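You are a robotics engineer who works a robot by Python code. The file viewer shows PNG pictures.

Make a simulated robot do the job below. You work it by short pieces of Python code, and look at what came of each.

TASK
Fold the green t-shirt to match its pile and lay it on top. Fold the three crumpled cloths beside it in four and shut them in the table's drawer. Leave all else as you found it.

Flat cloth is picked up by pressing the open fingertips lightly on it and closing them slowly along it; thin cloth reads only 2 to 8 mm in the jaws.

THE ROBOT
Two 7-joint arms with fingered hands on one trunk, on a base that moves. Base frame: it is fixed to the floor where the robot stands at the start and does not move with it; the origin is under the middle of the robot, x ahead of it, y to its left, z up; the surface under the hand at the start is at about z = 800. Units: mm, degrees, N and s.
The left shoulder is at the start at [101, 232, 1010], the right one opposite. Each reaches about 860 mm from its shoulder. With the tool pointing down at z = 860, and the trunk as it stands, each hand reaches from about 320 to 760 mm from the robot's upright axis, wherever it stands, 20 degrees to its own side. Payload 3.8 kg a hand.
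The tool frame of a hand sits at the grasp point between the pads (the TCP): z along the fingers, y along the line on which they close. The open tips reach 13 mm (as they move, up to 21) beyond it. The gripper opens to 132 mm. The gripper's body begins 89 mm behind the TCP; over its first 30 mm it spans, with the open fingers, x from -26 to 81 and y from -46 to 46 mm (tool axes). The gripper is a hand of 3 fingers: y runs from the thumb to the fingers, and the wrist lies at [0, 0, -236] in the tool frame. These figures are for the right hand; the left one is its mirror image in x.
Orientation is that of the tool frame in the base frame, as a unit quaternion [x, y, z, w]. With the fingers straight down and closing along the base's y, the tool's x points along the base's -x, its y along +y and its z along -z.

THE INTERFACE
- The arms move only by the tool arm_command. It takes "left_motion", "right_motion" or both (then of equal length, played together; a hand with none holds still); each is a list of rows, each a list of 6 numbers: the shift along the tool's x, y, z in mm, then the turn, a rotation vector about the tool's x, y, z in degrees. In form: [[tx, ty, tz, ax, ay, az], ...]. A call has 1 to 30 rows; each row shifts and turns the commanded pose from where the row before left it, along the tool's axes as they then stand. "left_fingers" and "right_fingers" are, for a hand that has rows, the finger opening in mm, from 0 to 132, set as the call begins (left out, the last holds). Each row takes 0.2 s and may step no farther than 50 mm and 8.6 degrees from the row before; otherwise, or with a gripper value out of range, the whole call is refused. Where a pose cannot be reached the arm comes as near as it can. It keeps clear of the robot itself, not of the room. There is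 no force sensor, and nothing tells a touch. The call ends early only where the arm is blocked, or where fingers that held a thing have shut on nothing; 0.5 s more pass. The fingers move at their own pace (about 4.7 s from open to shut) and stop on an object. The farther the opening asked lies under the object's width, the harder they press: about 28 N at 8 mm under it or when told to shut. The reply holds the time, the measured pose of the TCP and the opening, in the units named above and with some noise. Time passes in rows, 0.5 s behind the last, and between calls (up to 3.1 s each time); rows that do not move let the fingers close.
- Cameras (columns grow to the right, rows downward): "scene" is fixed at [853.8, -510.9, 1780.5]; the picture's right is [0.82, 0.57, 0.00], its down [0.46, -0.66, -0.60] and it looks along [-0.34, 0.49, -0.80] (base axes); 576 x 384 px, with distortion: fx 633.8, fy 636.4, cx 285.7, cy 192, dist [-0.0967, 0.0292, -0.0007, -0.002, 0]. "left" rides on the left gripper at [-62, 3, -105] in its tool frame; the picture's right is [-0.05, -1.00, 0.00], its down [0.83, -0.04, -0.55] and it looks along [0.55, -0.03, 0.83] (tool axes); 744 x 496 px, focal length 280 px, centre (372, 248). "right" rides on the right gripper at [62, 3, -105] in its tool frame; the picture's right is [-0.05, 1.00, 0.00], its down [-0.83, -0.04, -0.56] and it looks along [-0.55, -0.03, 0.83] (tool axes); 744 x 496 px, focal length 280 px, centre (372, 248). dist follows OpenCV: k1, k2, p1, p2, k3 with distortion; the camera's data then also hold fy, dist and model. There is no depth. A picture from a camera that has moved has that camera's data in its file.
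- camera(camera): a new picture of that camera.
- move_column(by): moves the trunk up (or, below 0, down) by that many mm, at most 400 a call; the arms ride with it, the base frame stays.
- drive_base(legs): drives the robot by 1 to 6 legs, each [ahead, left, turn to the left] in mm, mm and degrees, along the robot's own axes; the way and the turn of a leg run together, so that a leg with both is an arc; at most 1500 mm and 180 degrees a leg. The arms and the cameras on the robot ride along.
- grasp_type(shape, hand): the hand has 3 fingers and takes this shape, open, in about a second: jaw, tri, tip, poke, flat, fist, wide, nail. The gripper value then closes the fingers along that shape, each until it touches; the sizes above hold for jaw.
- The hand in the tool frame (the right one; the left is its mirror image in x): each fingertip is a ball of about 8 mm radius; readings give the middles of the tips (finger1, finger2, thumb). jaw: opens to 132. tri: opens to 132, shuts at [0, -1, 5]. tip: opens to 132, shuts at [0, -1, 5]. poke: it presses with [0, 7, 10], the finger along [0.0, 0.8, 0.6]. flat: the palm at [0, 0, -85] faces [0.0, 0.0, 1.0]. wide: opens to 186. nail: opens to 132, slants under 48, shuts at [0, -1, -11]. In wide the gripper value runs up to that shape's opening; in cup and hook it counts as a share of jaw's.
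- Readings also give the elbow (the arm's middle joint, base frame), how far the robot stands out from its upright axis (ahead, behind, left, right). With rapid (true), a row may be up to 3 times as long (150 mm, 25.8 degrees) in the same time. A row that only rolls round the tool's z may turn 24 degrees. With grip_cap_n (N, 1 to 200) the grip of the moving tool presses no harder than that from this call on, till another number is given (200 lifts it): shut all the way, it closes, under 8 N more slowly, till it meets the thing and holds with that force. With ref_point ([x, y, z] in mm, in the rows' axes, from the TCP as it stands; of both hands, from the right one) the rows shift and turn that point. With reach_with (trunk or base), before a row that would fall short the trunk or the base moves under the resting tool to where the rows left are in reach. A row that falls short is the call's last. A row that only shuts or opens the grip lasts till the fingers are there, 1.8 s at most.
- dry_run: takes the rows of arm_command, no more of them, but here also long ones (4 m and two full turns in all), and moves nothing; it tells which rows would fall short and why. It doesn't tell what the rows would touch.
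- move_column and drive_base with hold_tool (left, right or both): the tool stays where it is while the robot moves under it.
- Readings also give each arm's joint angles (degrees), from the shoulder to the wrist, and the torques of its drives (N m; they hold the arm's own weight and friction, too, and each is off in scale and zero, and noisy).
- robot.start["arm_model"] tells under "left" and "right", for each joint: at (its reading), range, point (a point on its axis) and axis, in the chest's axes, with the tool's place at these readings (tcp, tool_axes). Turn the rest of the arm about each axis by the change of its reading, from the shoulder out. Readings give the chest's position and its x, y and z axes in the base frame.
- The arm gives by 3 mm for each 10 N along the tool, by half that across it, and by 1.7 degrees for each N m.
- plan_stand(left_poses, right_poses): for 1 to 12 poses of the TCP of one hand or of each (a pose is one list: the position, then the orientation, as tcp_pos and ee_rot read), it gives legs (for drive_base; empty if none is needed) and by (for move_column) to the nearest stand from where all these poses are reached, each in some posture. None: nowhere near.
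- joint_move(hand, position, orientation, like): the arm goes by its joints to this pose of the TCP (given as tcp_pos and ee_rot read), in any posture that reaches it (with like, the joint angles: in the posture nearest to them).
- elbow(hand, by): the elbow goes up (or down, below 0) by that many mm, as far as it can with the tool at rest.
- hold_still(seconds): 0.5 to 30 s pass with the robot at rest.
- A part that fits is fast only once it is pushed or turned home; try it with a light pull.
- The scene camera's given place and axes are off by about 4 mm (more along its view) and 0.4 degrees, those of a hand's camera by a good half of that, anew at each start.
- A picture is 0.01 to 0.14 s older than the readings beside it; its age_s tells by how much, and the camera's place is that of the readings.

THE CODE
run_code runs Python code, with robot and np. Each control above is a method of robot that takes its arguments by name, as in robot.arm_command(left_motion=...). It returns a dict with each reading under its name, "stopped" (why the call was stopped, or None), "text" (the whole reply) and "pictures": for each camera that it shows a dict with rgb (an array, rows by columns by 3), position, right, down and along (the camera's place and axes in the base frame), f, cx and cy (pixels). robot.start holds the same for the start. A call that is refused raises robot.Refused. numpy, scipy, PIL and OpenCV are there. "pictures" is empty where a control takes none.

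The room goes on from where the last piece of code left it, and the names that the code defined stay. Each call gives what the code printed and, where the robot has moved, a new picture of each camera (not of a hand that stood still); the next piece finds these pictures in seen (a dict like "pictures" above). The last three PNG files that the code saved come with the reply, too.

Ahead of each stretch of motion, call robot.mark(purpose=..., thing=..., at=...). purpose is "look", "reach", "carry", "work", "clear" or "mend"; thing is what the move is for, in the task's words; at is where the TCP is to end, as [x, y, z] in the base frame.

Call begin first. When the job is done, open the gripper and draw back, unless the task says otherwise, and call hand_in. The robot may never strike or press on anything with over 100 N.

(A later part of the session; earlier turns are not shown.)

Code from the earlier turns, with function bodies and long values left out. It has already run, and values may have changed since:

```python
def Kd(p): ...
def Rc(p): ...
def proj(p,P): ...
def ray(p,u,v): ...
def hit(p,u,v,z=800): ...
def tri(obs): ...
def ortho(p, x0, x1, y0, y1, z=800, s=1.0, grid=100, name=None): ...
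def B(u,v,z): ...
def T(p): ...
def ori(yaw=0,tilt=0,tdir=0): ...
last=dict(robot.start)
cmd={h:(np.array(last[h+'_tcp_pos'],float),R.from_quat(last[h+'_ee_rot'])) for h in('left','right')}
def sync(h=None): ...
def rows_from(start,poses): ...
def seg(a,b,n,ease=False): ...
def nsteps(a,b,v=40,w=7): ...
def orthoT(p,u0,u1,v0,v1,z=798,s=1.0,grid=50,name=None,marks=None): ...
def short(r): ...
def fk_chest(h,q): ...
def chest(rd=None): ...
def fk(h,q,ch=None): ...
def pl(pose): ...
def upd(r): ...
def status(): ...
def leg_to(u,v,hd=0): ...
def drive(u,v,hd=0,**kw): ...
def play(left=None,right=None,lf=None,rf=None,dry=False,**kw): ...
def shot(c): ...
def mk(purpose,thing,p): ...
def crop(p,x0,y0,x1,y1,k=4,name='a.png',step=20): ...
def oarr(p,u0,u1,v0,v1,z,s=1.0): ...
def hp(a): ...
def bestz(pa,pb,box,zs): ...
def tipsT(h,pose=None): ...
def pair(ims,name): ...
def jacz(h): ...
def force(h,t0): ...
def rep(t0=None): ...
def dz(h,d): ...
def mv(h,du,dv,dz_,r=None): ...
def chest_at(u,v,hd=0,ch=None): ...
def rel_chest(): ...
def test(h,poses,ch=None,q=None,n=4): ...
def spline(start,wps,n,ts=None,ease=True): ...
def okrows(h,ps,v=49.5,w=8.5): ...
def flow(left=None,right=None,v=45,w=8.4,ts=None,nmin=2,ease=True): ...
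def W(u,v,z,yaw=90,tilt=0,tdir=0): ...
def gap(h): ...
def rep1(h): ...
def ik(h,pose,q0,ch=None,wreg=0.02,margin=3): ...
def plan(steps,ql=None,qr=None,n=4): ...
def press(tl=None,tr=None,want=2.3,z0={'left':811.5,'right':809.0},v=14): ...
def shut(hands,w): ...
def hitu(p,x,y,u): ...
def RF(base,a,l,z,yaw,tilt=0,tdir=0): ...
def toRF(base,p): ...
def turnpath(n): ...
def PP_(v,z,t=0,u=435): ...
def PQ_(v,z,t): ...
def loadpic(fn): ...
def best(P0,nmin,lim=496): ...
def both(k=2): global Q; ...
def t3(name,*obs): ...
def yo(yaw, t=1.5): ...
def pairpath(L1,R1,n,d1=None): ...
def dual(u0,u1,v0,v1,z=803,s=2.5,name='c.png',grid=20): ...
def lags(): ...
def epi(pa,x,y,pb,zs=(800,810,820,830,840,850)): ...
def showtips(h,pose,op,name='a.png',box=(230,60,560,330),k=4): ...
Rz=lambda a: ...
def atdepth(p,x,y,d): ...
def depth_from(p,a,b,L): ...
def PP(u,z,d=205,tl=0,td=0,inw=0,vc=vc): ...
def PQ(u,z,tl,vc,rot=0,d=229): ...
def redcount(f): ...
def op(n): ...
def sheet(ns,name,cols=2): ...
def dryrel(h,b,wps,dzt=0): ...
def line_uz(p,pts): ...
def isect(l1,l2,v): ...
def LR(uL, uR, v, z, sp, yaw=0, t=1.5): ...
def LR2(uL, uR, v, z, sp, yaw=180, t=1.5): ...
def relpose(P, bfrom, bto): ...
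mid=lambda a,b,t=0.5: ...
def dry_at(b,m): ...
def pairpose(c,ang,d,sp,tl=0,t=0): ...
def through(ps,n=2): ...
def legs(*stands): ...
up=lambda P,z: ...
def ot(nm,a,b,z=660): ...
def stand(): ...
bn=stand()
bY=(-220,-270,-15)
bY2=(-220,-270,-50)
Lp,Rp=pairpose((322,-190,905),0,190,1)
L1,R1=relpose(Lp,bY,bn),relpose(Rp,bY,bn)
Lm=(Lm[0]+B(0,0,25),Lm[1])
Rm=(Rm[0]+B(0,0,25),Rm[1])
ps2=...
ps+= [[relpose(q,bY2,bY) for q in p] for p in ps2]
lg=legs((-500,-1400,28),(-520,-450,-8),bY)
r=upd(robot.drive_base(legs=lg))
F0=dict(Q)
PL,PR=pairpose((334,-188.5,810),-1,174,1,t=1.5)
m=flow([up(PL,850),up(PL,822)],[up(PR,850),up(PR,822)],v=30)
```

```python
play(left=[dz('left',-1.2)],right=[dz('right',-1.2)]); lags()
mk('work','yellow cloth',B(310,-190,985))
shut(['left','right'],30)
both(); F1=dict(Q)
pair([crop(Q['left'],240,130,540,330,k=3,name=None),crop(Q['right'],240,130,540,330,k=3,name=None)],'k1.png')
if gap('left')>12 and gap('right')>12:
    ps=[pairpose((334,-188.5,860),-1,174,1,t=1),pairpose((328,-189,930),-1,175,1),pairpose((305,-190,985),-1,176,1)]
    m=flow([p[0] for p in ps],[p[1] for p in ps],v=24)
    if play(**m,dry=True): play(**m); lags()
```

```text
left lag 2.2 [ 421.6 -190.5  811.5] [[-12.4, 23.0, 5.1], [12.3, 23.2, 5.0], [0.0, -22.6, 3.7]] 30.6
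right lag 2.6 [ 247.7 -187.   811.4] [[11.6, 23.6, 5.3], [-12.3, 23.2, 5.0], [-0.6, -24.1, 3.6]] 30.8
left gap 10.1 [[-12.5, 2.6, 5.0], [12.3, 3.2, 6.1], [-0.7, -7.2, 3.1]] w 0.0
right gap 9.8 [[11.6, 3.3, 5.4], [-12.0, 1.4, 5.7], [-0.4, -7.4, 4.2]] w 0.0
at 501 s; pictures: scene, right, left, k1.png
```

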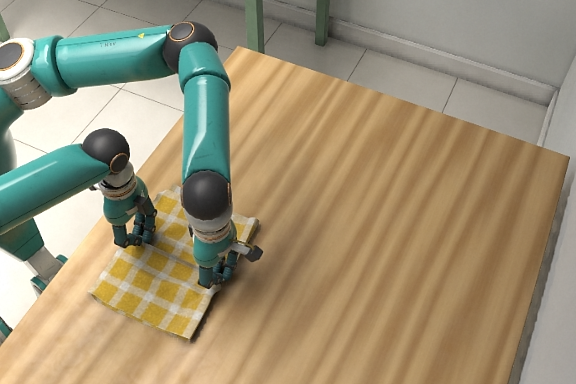

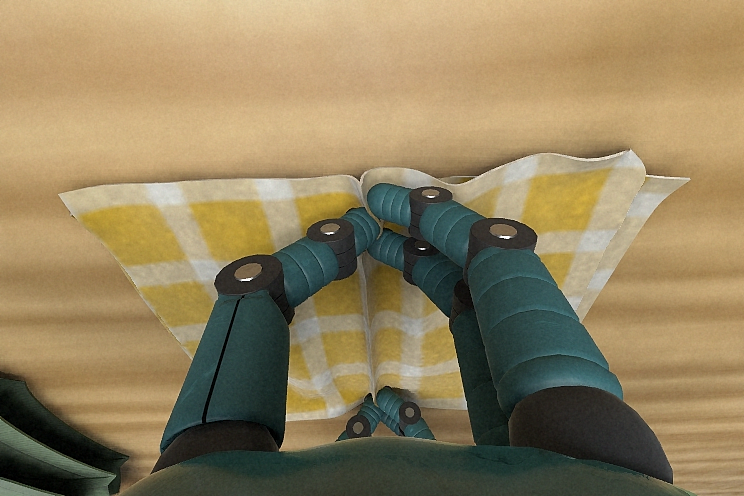

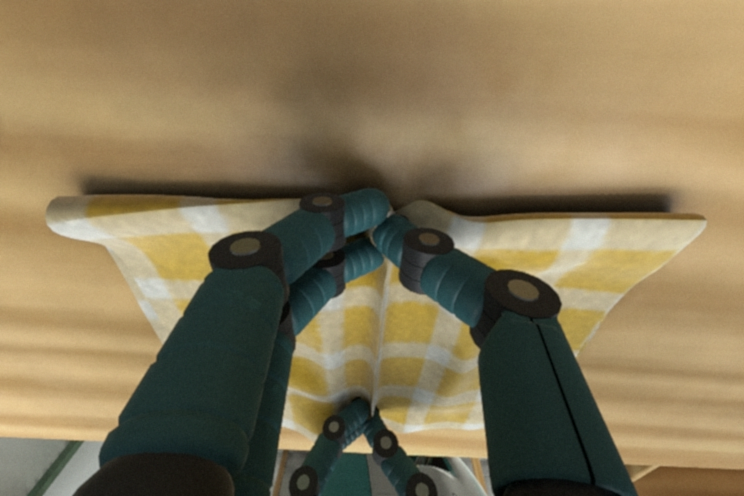

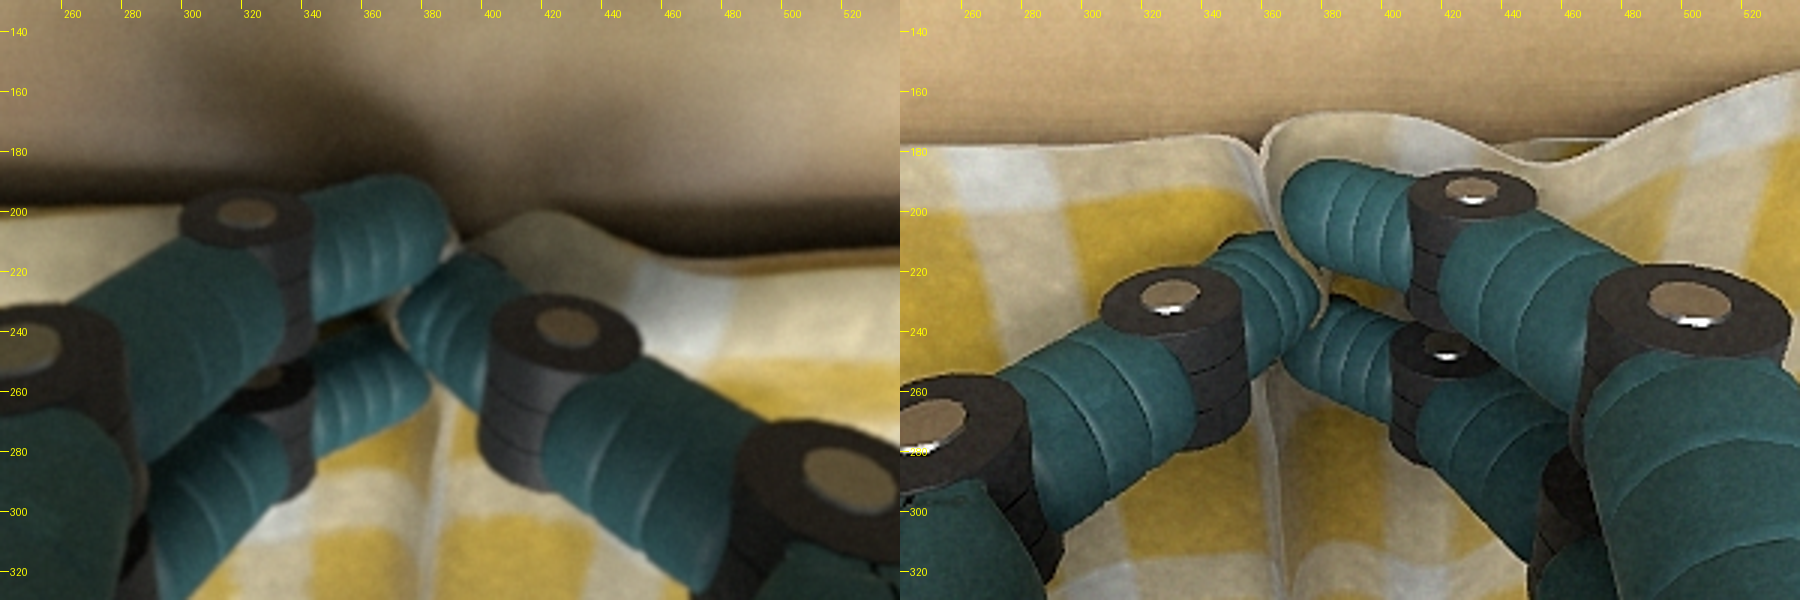

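```python
ps=[pairpose((334,-188.5,868),-1,174,1,t=1)]
m=flow([p[0] for p in ps],[p[1] for p in ps],v=16)
play(**m); lags()
both(); F2=dict(Q)
pair([crop(Q['left'],200,80,580,330,k=2,name=None),crop(Q['right'],200,80,580,330,k=2,name=None)],'k1.png')
```

```text
left lag -1.1 [ 420.4 -189.4  866.9] [[-12.5, 2.6, 5.0], [12.3, 3.2, 6.1], [-0.7, -7.2, 3.1]] 0.0
right lag 0.2 [ 248.2 -187.1  868.2] [[11.6, 3.3, 5.4], [-12.0, 1.4, 5.7], [-0.4, -7.4, 4.2]] 0.0
at 503 s; pictures: scene, right, left, k1.png
```

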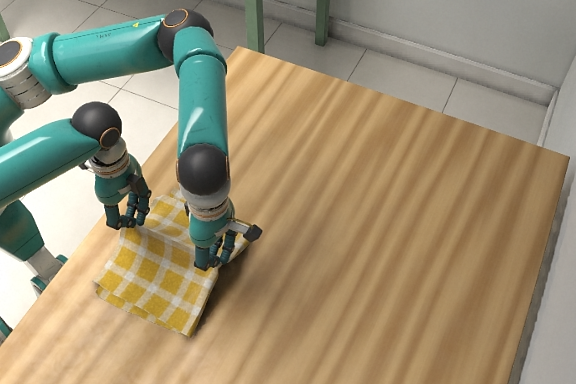

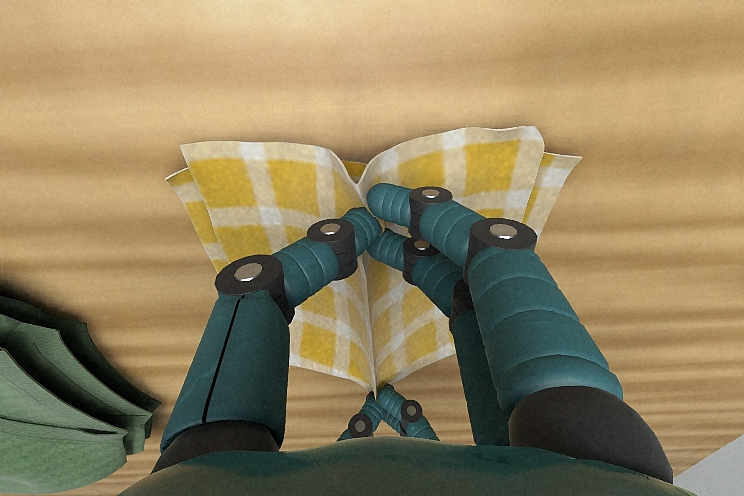

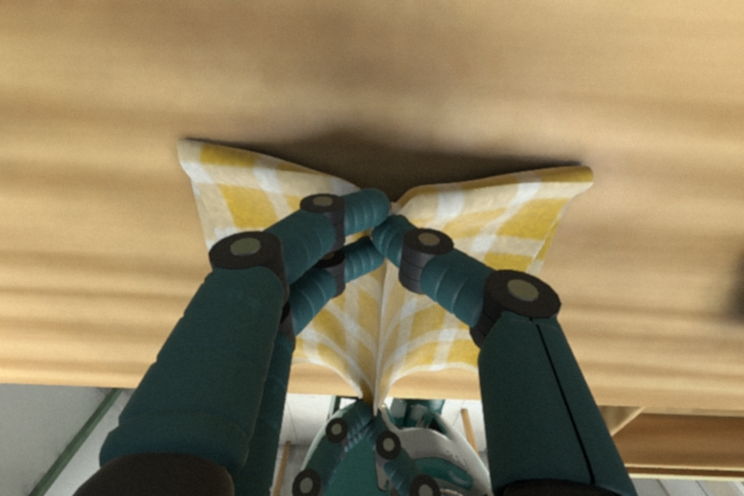

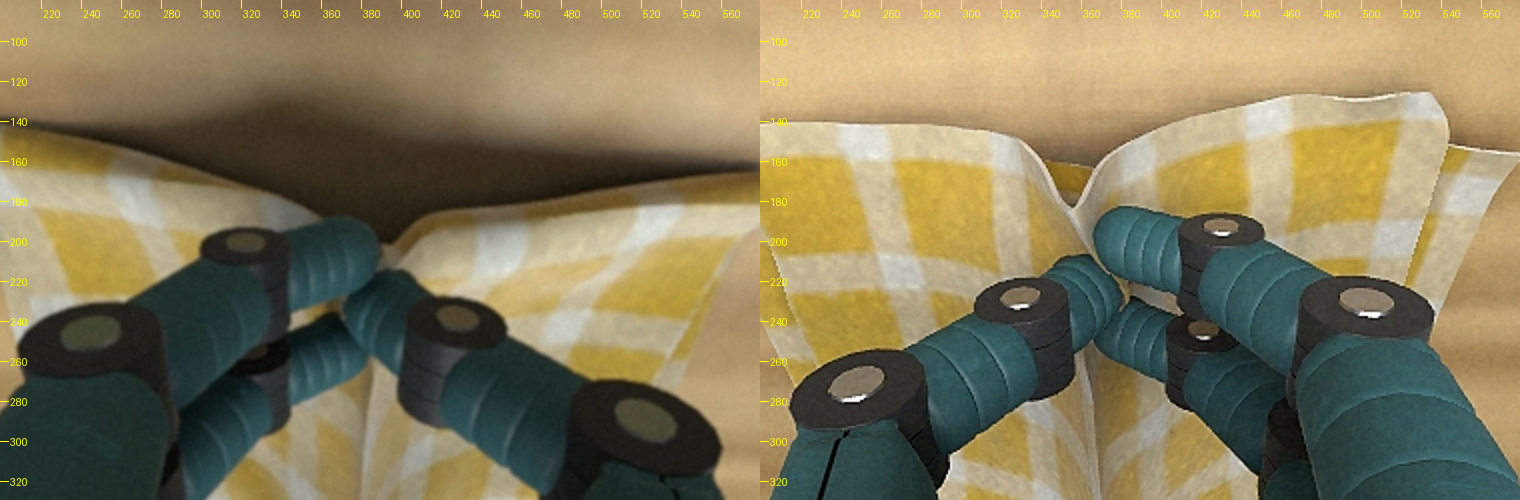

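```python
print('before',np.round(T(hit(F0['right'],606,138,803)),1))
print('closed',np.round(T(hit(F1['right'],690,179,803)),1),np.round(T(hit(F1['right'],72,214,803)),1),'top',np.round(T(hit(F1['right'],58,194,803)),1))
print('lifted',np.round(T(hit(F2['right'],582,157,803)),1),np.round(T(hit(F2['right'],165,179,803)),1),'mid',[np.round(T(hit(F2['right'],355,161,z)),1).tolist() for z in(801,815,830)])
crop(F2['right'],150,110,600,260,k=4,name='k1.png',step=10)
crop(shot('scene'),70,150,290,350,k=5,name='k2.png')
```

```text
before [244.2 -34.9 803. ]
closed [238.2 -49.7 803. ] [ 231.9 -316.8  803. ] top [ 222.6 -316.3  803. ]
lifted [244.6 -56.9 803. ] [ 237.6 -312.3  803. ] mid [[236.6, -195.1, 801.0], [232.3, -194.3, 815.0], [227.7, -193.4, 830.0]]
at 506 s; pictures: k1.png, k2.png
```

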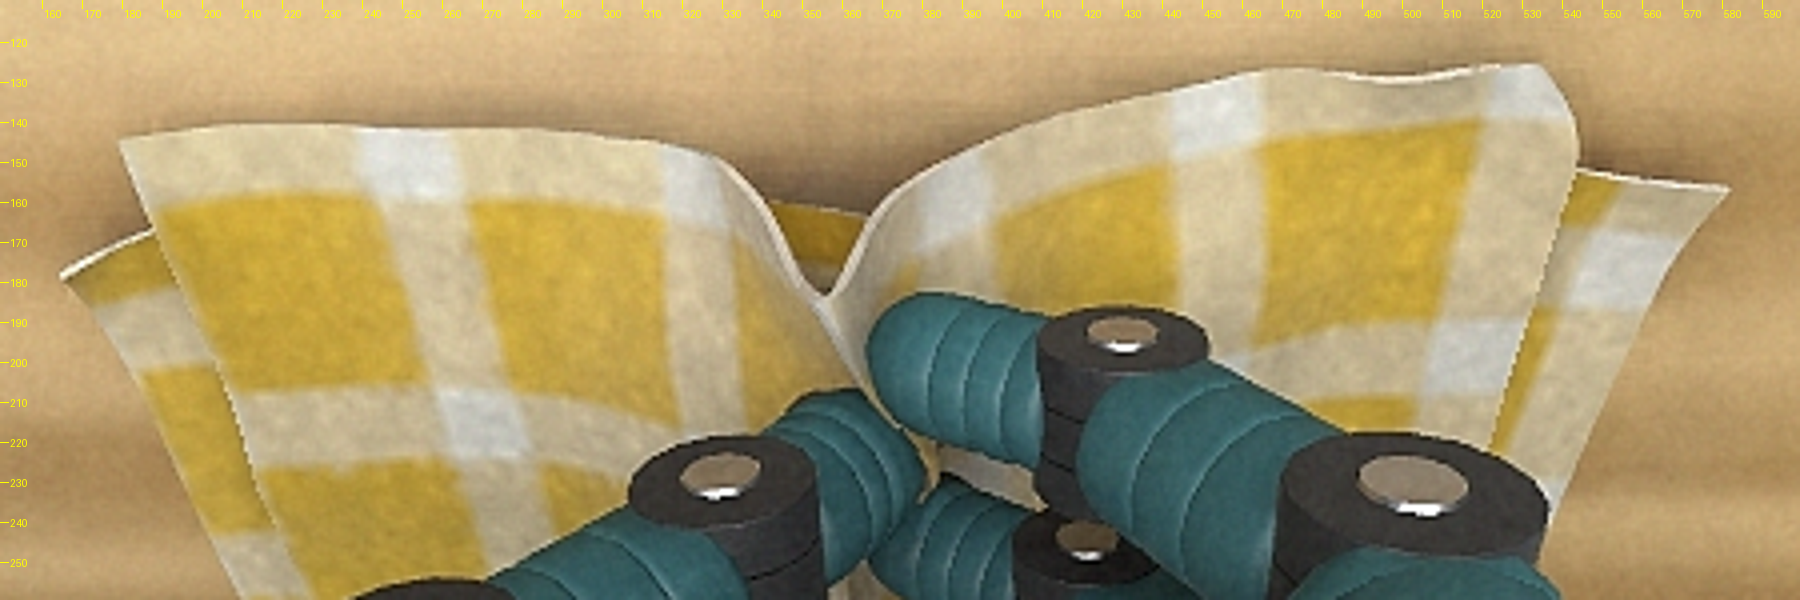

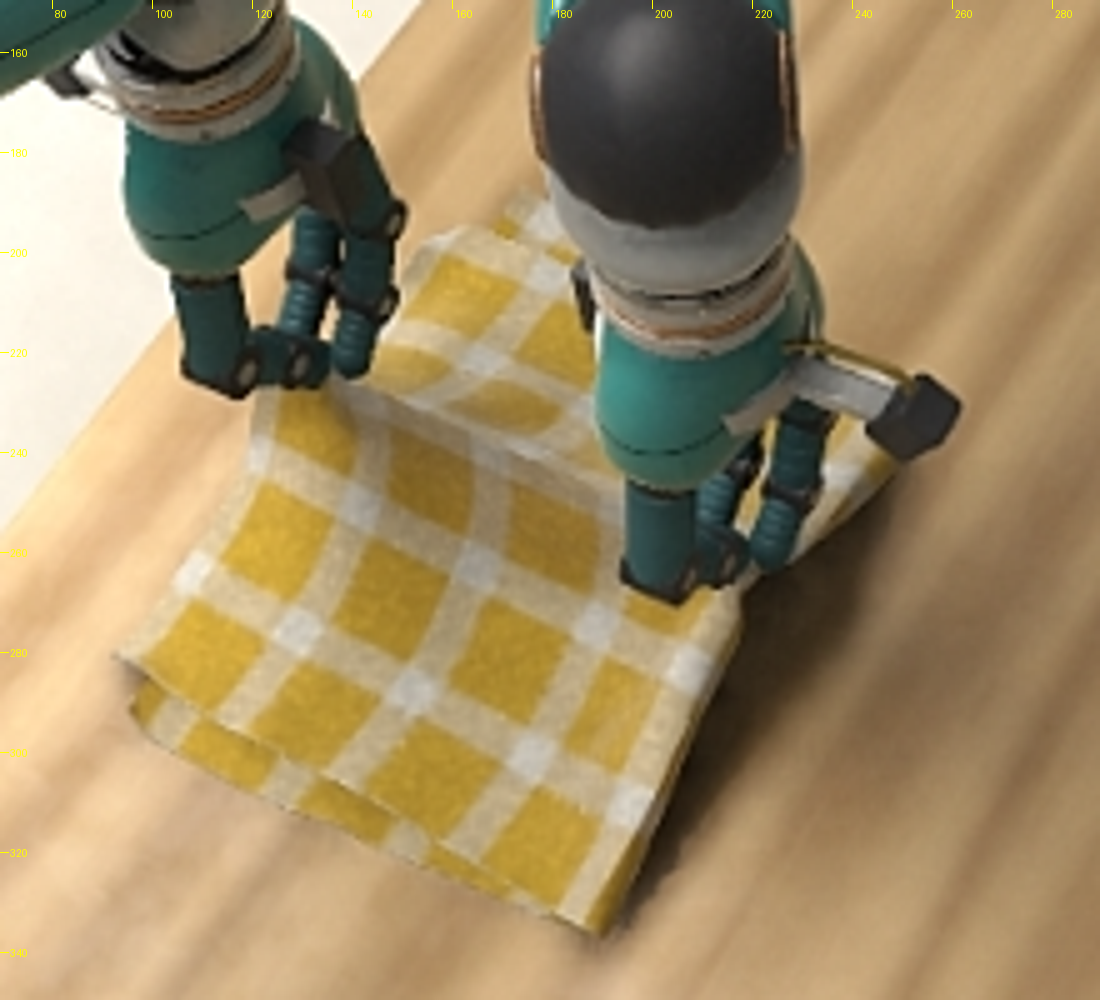

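```python
mk('mend','yellow cloth',B(335,-188,810))
PL,PR=pairpose((335,-188,810),-1,170,1,t=1.5)
m=flow([up(PL,826)],[up(PR,826)],v=16); play(**m)
play(left=[cmd['left']]*9,right=[cmd['right']]*9,lf=50,rf=50); lags()
both(); F3=dict(Q)
pair([crop(Q['left'],200,100,560,330,k=2,name=None),crop(Q['right'],200,100,560,330,k=2,name=None)],'k1.png')
dual(180,480,-380,0,z=803,s=2,name='k2.png')
```

```text
left lag -0.1 [ 419.9 -189.4  825.9] [[-12.2, 33.2, 4.7], [12.2, 32.4, 5.1], [-0.4, -34.0, 4.3]] 50.3
right lag -0.2 [ 250.6 -185.8  825.8] [[12.0, 33.1, 4.8], [-11.3, 32.2, 5.2], [0.4, -33.7, 4.2]] 50.7
at 510 s; pictures: scene, right, left, k1.png, k2.png
```

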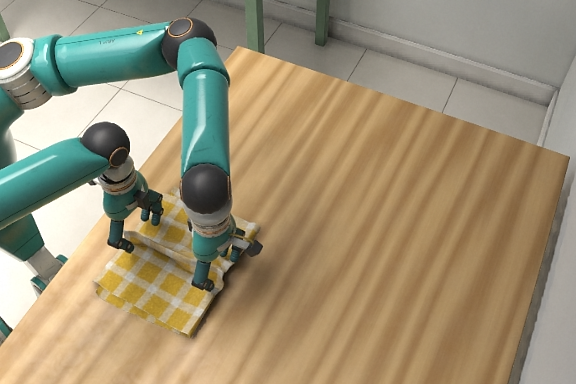

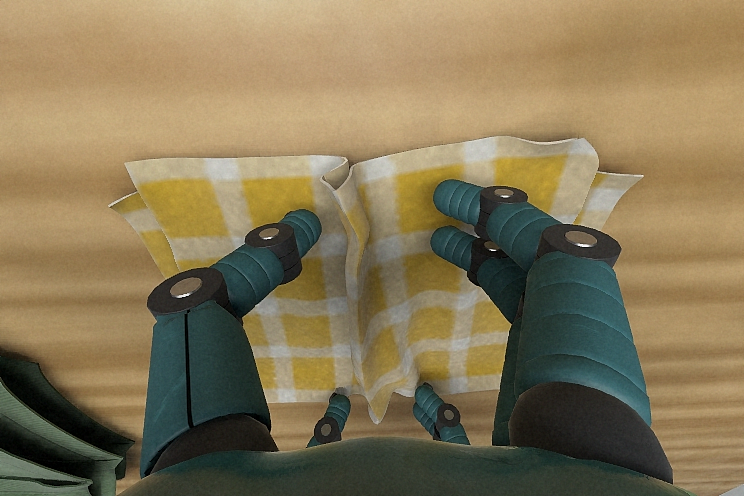

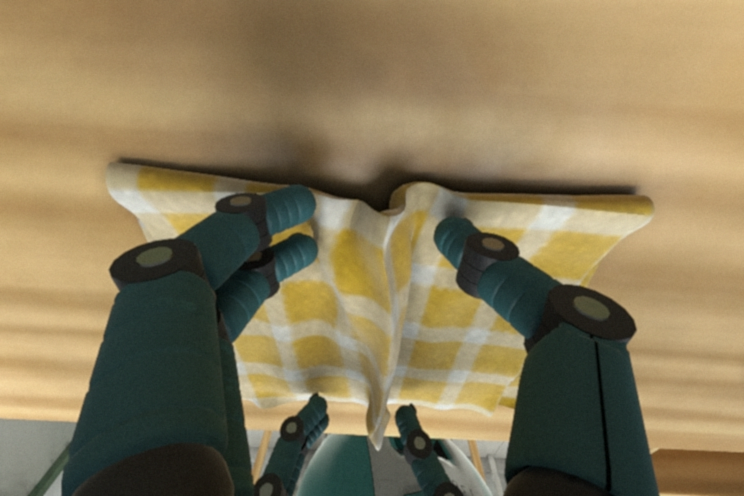

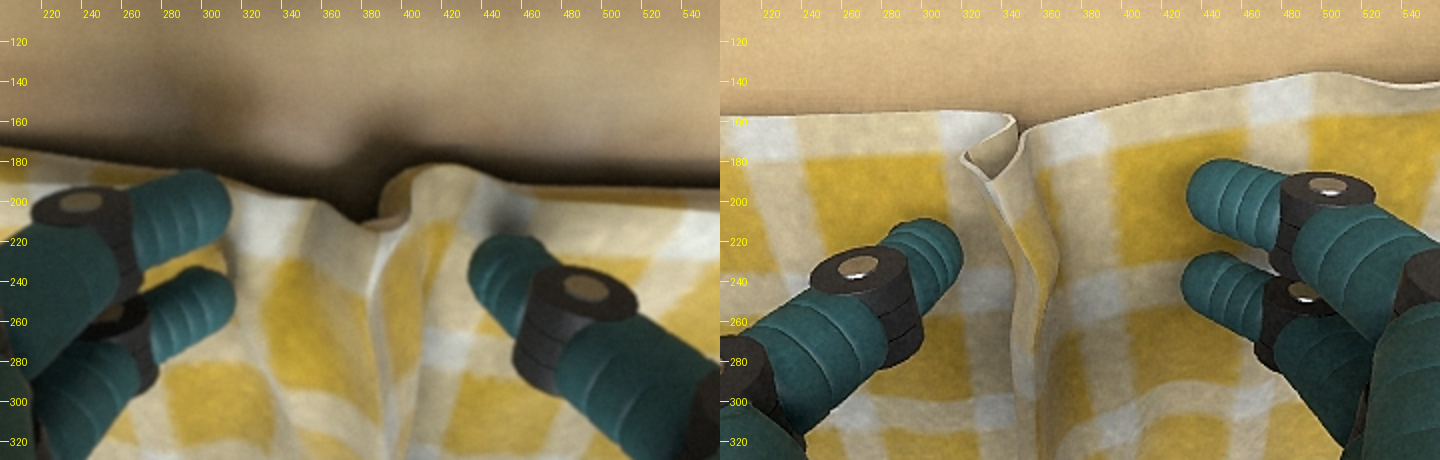

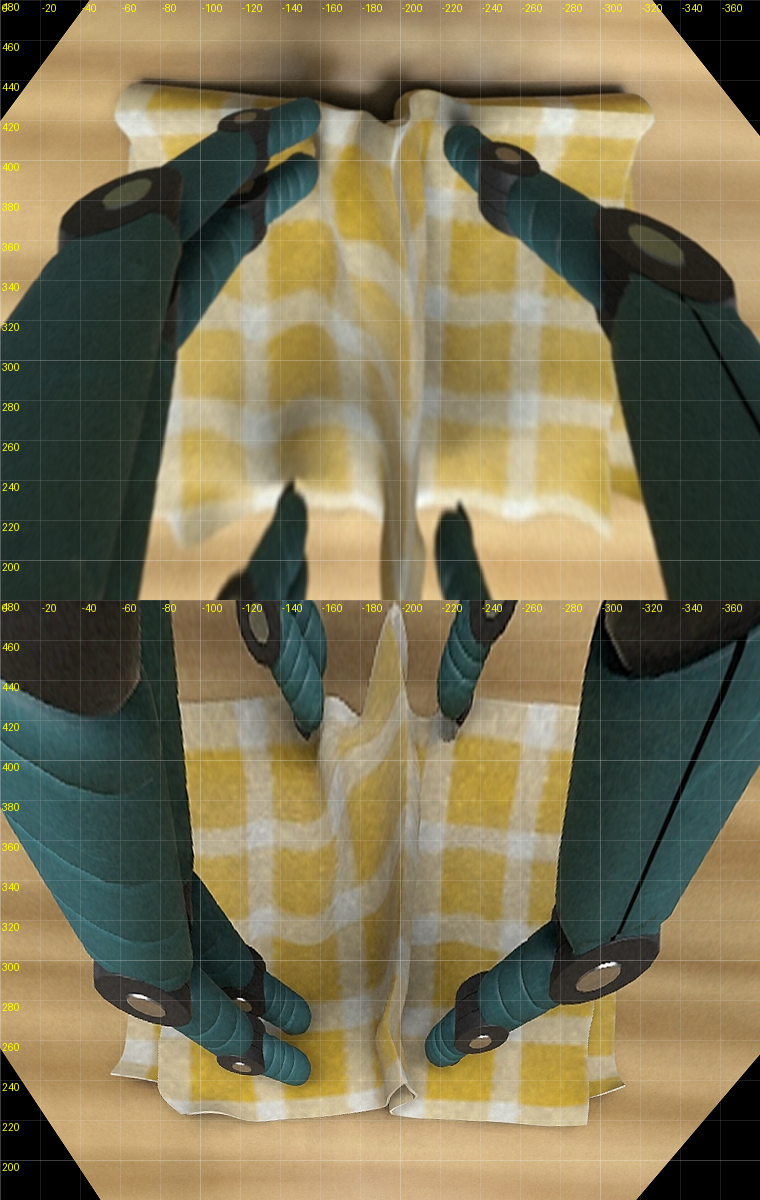

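```python
PL,PR=pairpose((335,-188,810),-1,166,1,t=1.0)
play(left=seg(cmd['left'],up(PL,812.4),3),right=seg(cmd['right'],up(PR,812.0),3)); lags()
play(left=[cmd['left']]*13,right=[cmd['right']]*13,lf=115,rf=128); lags()
both(); F4=dict(Q)
dual(180,480,-380,0,z=803,s=2,name='k2.png')
```

```text
left lag 0.0 [ 417.6 -189.3  812.4] [[-12.2, 33.2, 4.7], [12.2, 32.4, 5.1], [-0.4, -34.0, 4.3]] 50.3
right lag 0.0 [ 252.2 -185.9  812. ] [[12.0, 33.1, 4.8], [-11.3, 32.2, 5.2], [0.4, -33.7, 4.2]] 50.5
left lag 0.1 [ 417.7 -189.3  812.5] [[-12.3, 64.9, 6.0], [12.4, 66.8, 5.1], [-0.2, -66.9, 3.2]] 115.9
right lag -0.1 [ 252.2 -185.9  811.9] [[11.8, 72.7, 5.3], [-11.8, 71.6, 4.9], [-0.7, -74.3, 4.2]] 127.3
at 515 s; pictures: scene, right, left, k2.png
```

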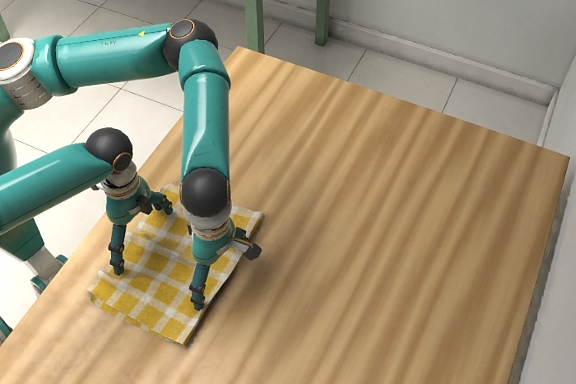

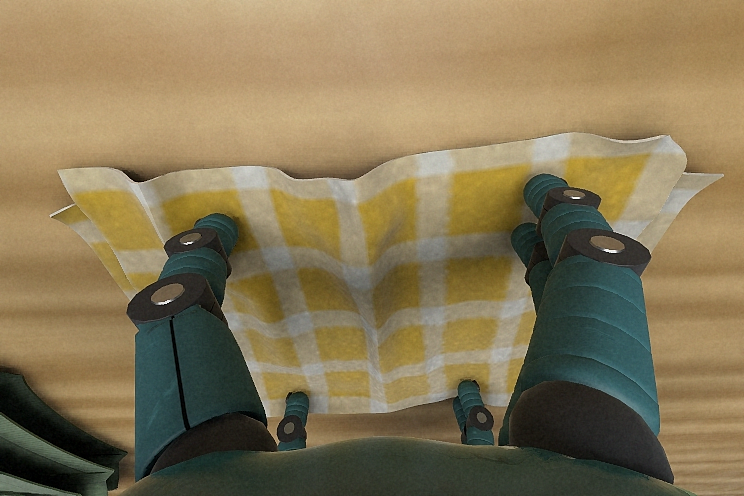

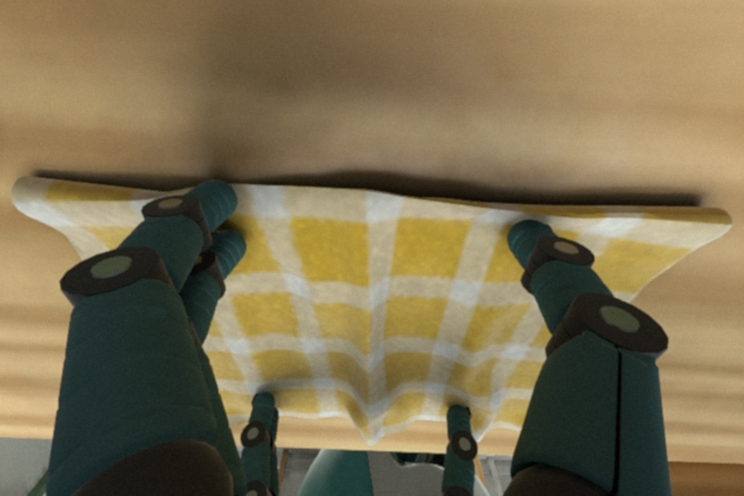

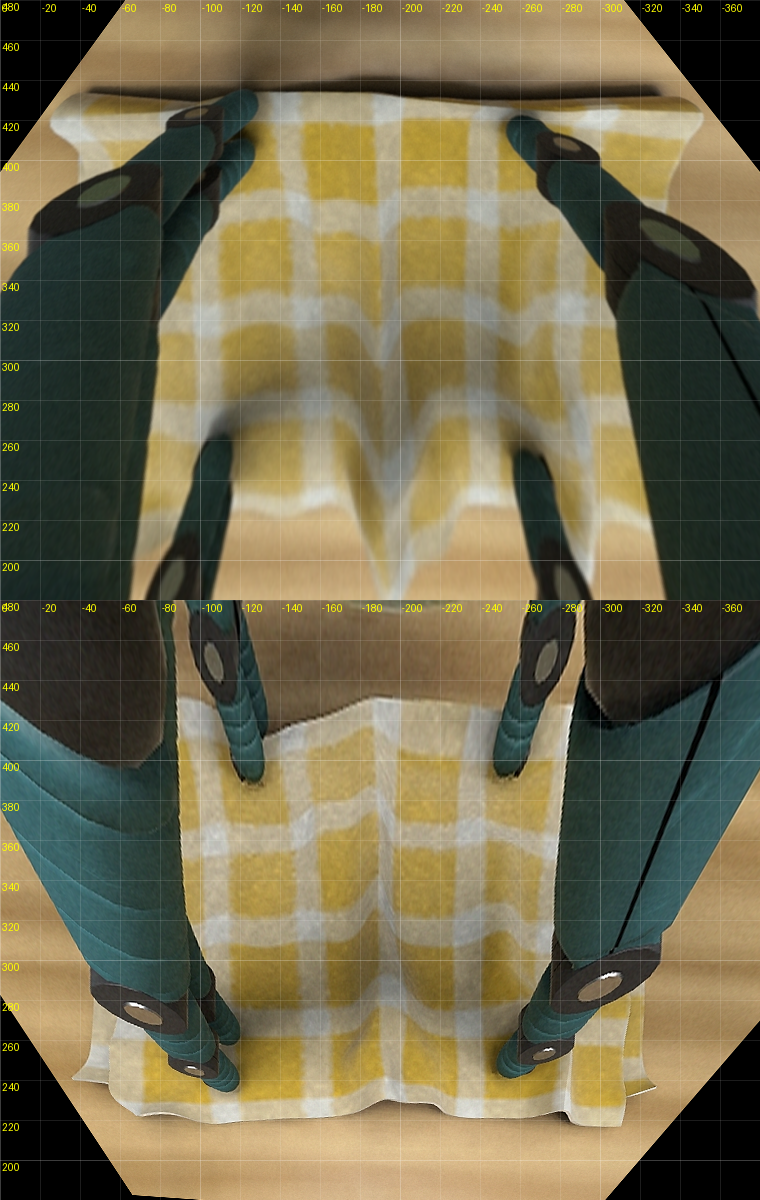

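```python
PL,PR=pairpose((335,-186.5,810),-1,168,1,t=1.5)
play(left=seg(cmd['left'],up(PL,828),2),right=seg(cmd['right'],up(PR,828),2))
play(left=[cmd['left']]*11+seg(cmd['left'],up(PL,809.2),4),right=[cmd['right']]*11+seg(cmd['right'],up(PR,808.8),4),lf=54,rf=54); lags()
mk('work','yellow cloth',B(310,-190,985))
shut(['left','right'],54)
both(); F5=dict(Q)
pair([crop(Q['left'],240,130,540,330,k=3,name=None),crop(Q['right'],240,130,540,330,k=3,name=None)],'k1.png')
```

```text
left lag 2.3 [ 419.1 -187.8  811.5] [[-11.7, 34.7, 5.8], [12.8, 34.8, 5.9], [0.3, -34.6, 3.7]] 53.2
right lag 2.6 [ 251.9 -184.7  811.4] [[12.2, 34.9, 5.4], [-11.9, 35.4, 5.0], [-0.3, -36.2, 4.4]] 54.1
left gap 15.7 [[-11.6, 5.4, 6.7], [12.0, 5.1, 5.1], [-0.3, -10.4, 3.8]] w 0.0
right gap 15.8 [[12.0, 3.2, 5.2], [-11.8, 2.1, 6.3], [-0.1, -13.1, 2.9]] w 0.0
at 526 s; pictures: scene, right, left, k1.png
```

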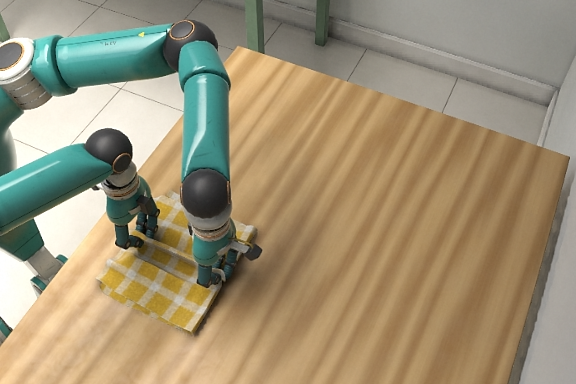

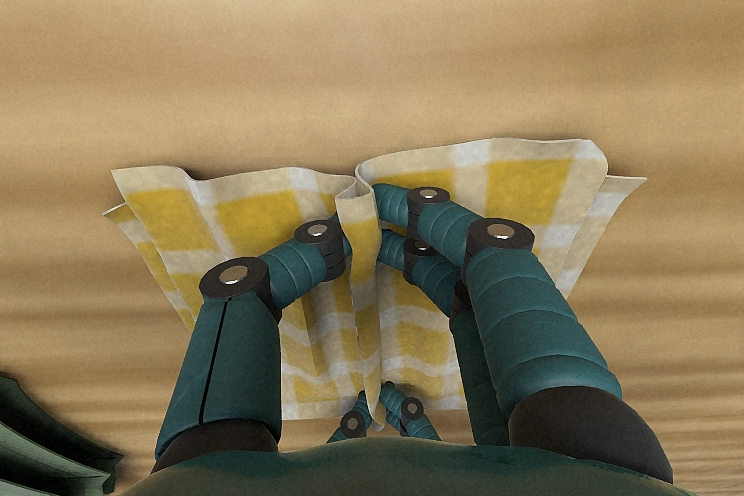

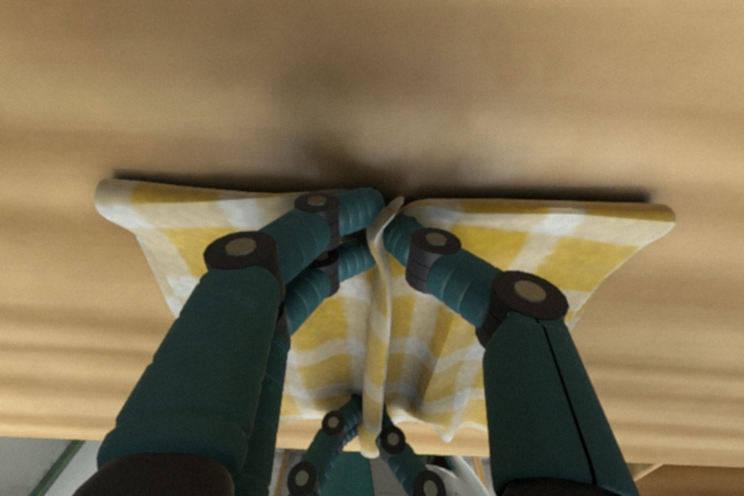

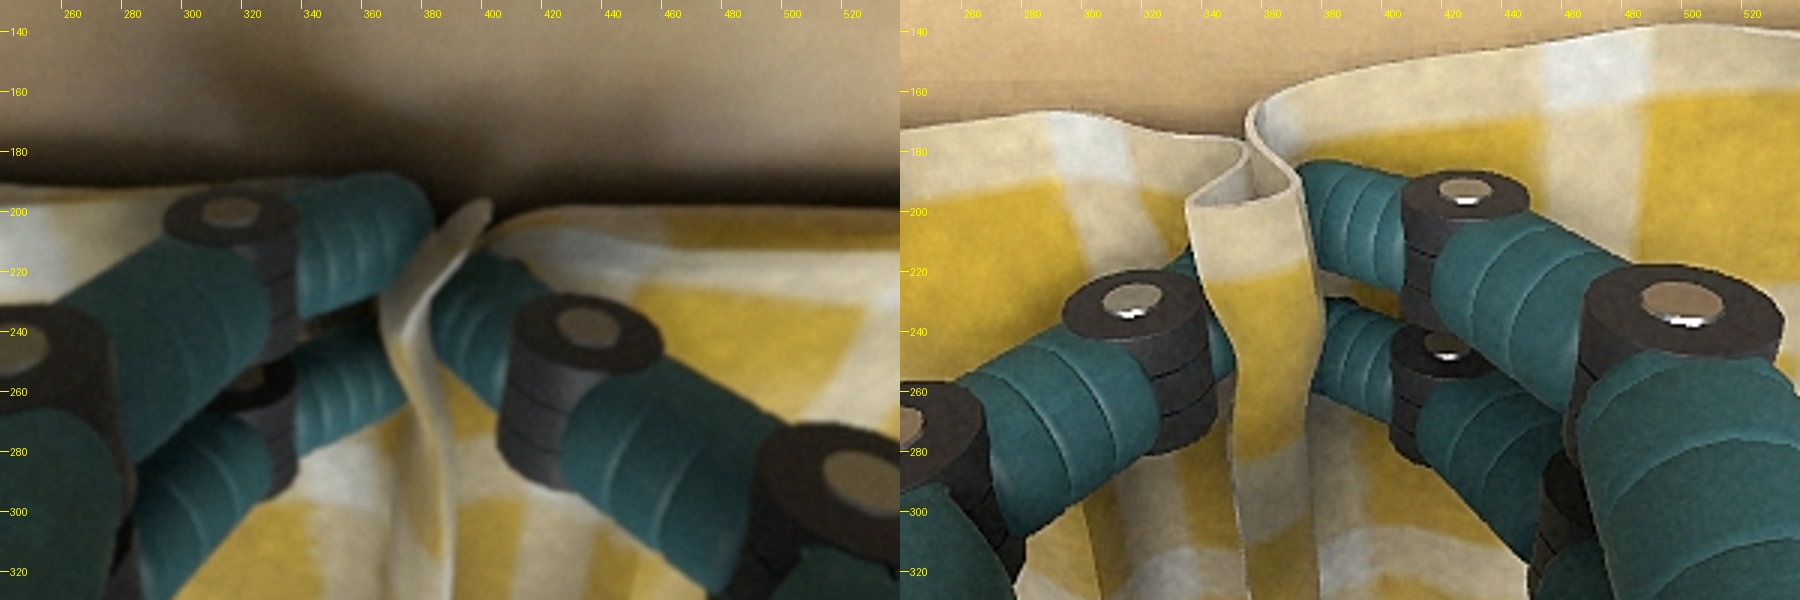

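```python
ps=[pairpose((335,-186.5,860),-1,168,1,t=1),pairpose((329,-188,925),-1,169,1),pairpose((305,-190,980),-1,170,1)]
m=flow([p[0] for p in ps],[p[1] for p in ps],v=24)
if play(**m,dry=True): play(**m); lags()
both(); F6=dict(Q)
crop(shot('scene'),50,120,290,350,k=4,name='k2.png')
```

```text
dry: every row is in reach
left lag 0.4 [ 389.2 -191.4  980.4] [[-12.1, 4.2, 4.7], [12.0, 5.1, 5.1], [-0.2, -10.2, 4.2]] 0.0
right lag -0.1 [ 222.1 -188.1  979.9] [[12.2, 2.1, 4.6], [-12.6, 0.8, 4.5], [-0.2, -11.0, 3.0]] 0.0
at 529 s; pictures: scene, right, left, k2.png
```

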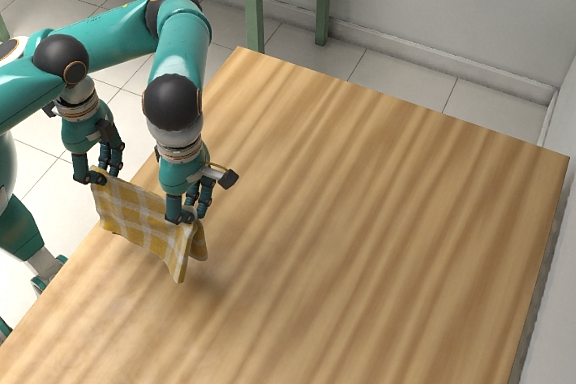

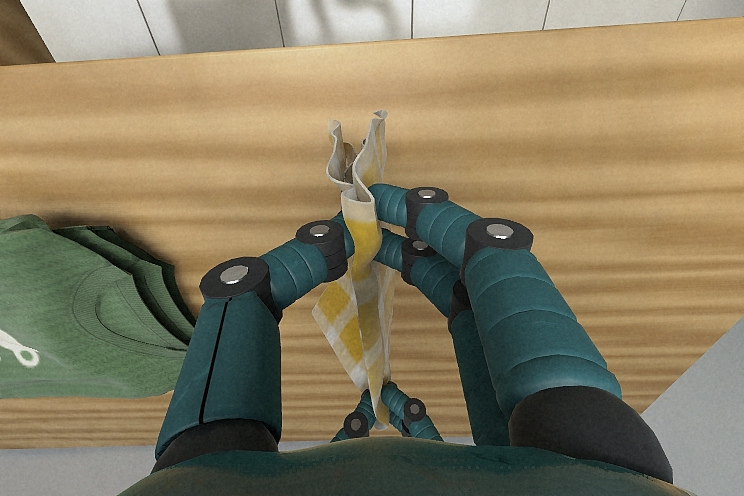

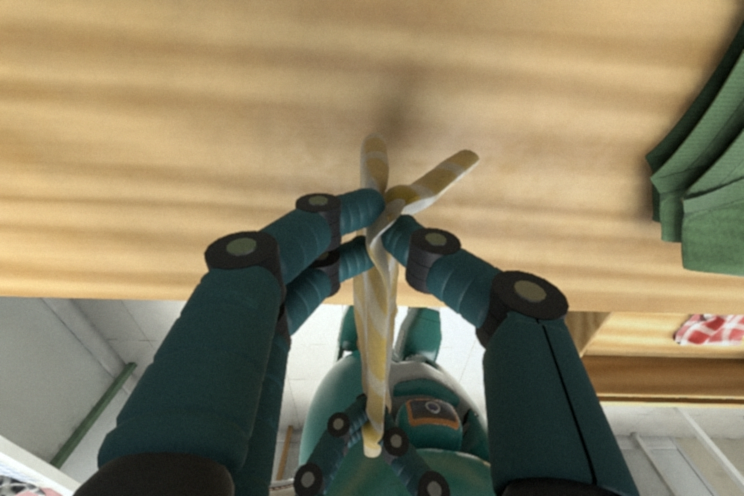

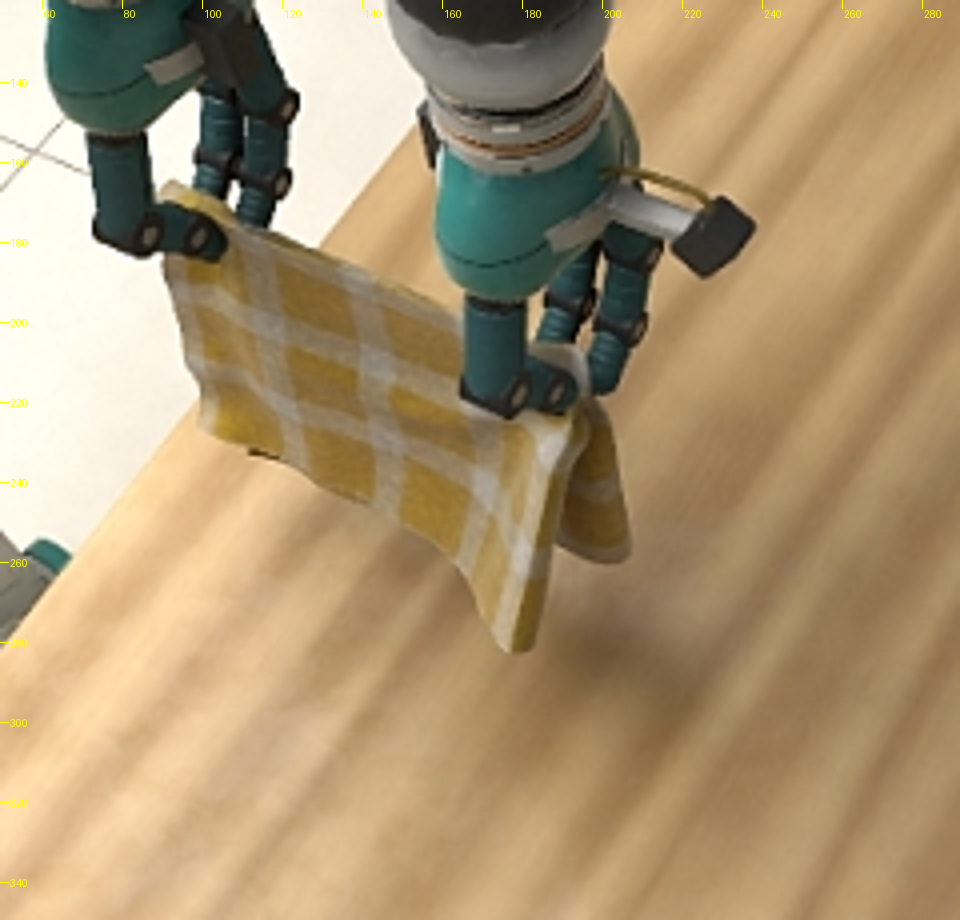

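```python
bn=stand(); bY2=(-212,-275,-50)
P=[relpose(q,bY2,bn) for q in pairpose((80,-775,1020),90,170,1,tl=8)]
c1=T((P[0][0]+P[1][0])/2); print(np.round(c1))
ps=[pairpose((300,-290,1020),35,170,1),pairpose((300,-420,1025),80,170,1,tl=4),P]
m=flow([p[0] for p in ps],[p[1] for p in ps],v=38,w=8)
print(len(m['left']), [round(float(np.linalg.norm(a[0]-b[0]))) for a,b in zip(m['left'],m['right'])])
def flowpair(keys,v=36,w=8,nmin=2):
    """keys: (u,v,z,ang,d,sp,tl) from the present one on; the spacing is kept exactly"""
    from scipy.interpolate import PchipInterpolator
    K=np.array(keys,float); dd=np.r_[0,np.cumsum(np.maximum(np.linalg.norm(np.diff(K[:,:3],axis=0),axis=1)+np.abs(np.diff(K[:,3]))*K[0,4]/115,np.maximum(np.abs(np.diff(K[:,3])),np.abs(np.diff(K[:,6])))*v/w))]; dd/=dd[-1]
    f=PchipInterpolator(dd,K)
    for n in range(nmin,90):
        t=np.arange(1,n+1)/n; s=0.5*t+0.5*(0.5-0.5*np.cos(np.pi*t))
        pp=[pairpose(k[:3],k[3],k[4],k[5],tl=k[6]) for k in f(s)]
        m={'left':[p[0] for p in pp],'right':[p[1] for p in pp]}
        if all(okrows(h,m[h],v,w) for h in m): return m
ang1=90+bn[2]-bY2[2]
m=flowpair([(305,-190,980,-1,170,1,0),(302,-290,1020,35,170,1,0),(c1[0],c1[1],1022,ang1,170,1,8)],v=42,w=8.3)
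print(len(m['left']))
ok=play(**m,dry=True)
```

```text
[ 317. -522. 1020.]
21 [169, 168, 167, 166, 165, 166, 166, 167, 166, 166, 166, 167, 167, 167, 166, 166, 167, 167, 168, 169, 170]
20
dry: every row is in reach
at 532 s; pictures: scene
```

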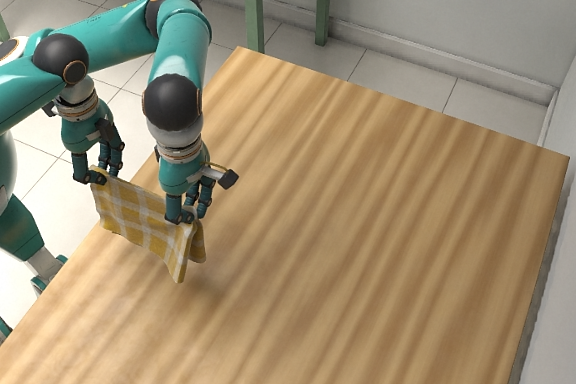

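```python
mk('carry','yellow cloth',B(-20,-775,680))
play(**m)
drive(*bY2)
status()
both(); F7=dict(Q)
```

```text
t 538.4 base uv [-211.1 -273. ] hd -50.0 chest [-176. -318.  997.] travel [-295.0, 187.0]
left tcpT [  79.1 -692.9 1022.8] cmd [  79.1 -692.9 1022.8] w 0.0 q [160.  34. -94.  70. -58.  98. 118.]
right tcpT [  80.8 -856.  1022.5] cmd [  80.8 -856.  1022.5] w 0.0 q [140.  52. -72.  56. -76. 106. -11.]
at 538 s; pictures: scene, right, left
```

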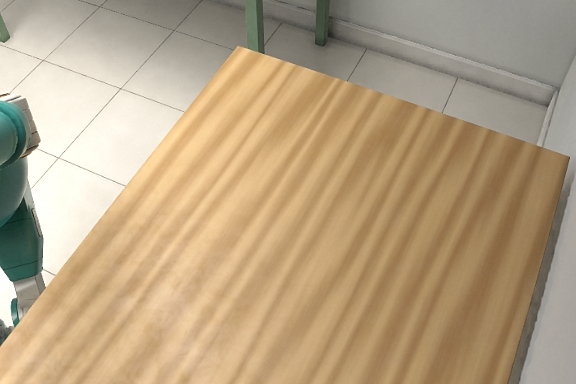

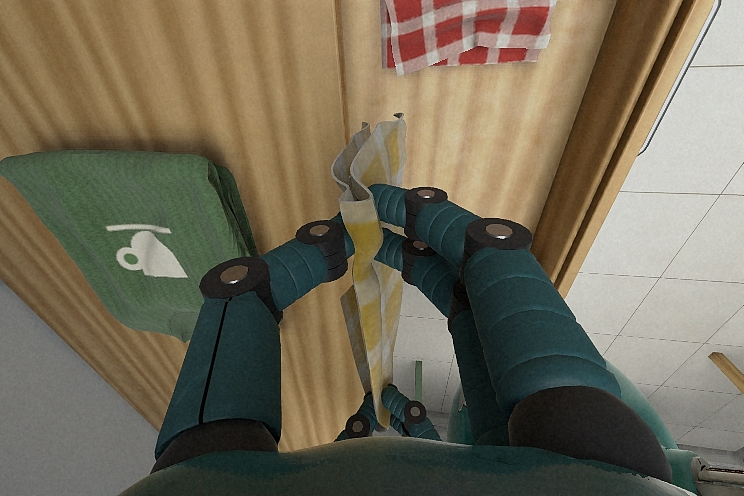

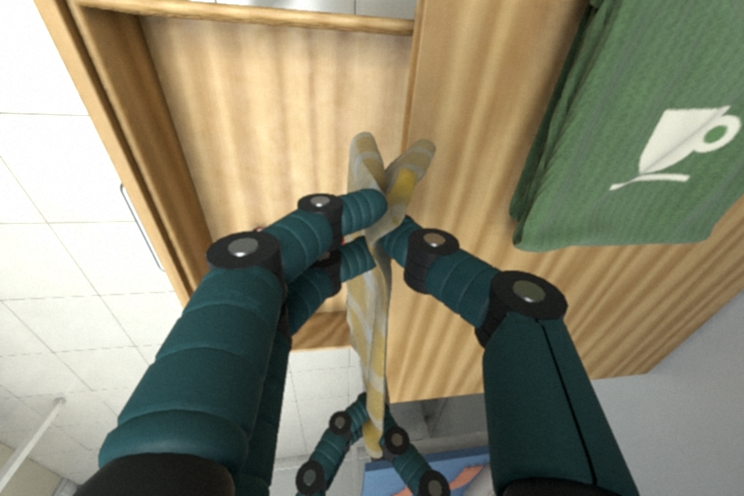

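```python
Lq,Rq=Q['left'],Q['right']
print('red left edge',np.round(T(hit(Rq,385,68,655))),np.round(T(hit(Rq,537,61,655))),np.round(T(hit(Rq,398,75,657))))
print('left wall top inner',np.round(T(hit(Lq,140,14,748))),np.round(T(hit(Lq,410,34,748))),'front wall floor',np.round(T(hit(Lq,140,20,653))),np.round(T(hit(Lq,205,220,653))),np.round(T(hit(Rq,615,5,653))),np.round(T(hit(Rq,535,225,653))))
print('table edge',np.round(T(hit(Lq,422,30,799))),np.round(T(hit(Lq,407,130,799))),np.round(T(hit(Rq,335,20,799))),np.round(T(hit(Rq,343,130,799))))
print(T(Lq['position']))
```

```text
red left edge [ 112. -900.  655.] [ -89. -901.  655.] [  94. -891.  657.]
left wall top inner [-114. -610.  748.] [ 153. -610.  748.] front wall floor [-161. -611.  653.] [-163. -890.  653.] [-161. -953.  653.] [-155. -652.  653.]
table edge [ 152. -609.  799.] [ 149. -698.  799.] [ 143. -946.  799.] [ 146. -849.  799.]
[  61.96171971 -628.18734888 1124.6       ]
at 538 s; pictures: none, as the robot has not moved
```

```python
vc=-774;d=163
m=flowpair([(80,-774.5,1022,90,d,1,8),(70,vc,900,90,d,1,20),(92,vc,815,90,d,1,28),(88,vc,792,90,d,1,30)],v=30)
m2_keys=[(88,vc,792,90,d,1,30),(66,vc,773,90,d,1,30),(40,vc,759,90,d,1,30),(14,vc,738,90,d,1,30)]
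if play(**m,dry=True):
    play(**m); lags()
    both(); F8=dict(Q)
    m=flowpair(m2_keys,v=14); play(**m); lags()
    both(); F9=dict(Q)
    pair([crop(F8['left'],270,60,470,280,k=2,name=None),crop(F8['right'],280,60,480,280,k=2,name=None),crop(Q['left'],300,60,520,280,k=2,name=None),crop(Q['right'],240,60,460,280,k=2,name=None)],'k2.png')
```

```text
dry: every row is in reach
left lag 1.1 [  88.  -694.1  793.1] [[-11.9, 4.1, 5.1], [11.3, 3.6, 4.8], [0.4, -9.5, 4.0]] 0.0
right lag 0.7 [  88.9 -853.7  792.7] [[11.6, 2.1, 4.3], [-10.9, 2.0, 6.2], [-0.2, -11.0, 3.0]] 0.0
left lag 1.2 [  13.7 -694.4  739.2] [[-11.9, 4.1, 5.1], [11.3, 3.6, 4.8], [0.4, -9.5, 4.0]] 0.0
right lag 0.3 [  14.4 -853.7  738.3] [[11.6, 2.1, 4.3], [-10.9, 2.0, 6.2], [-0.2, -11.0, 3.0]] 0.0
at 546 s; pictures: scene, right, left, k2.png
```

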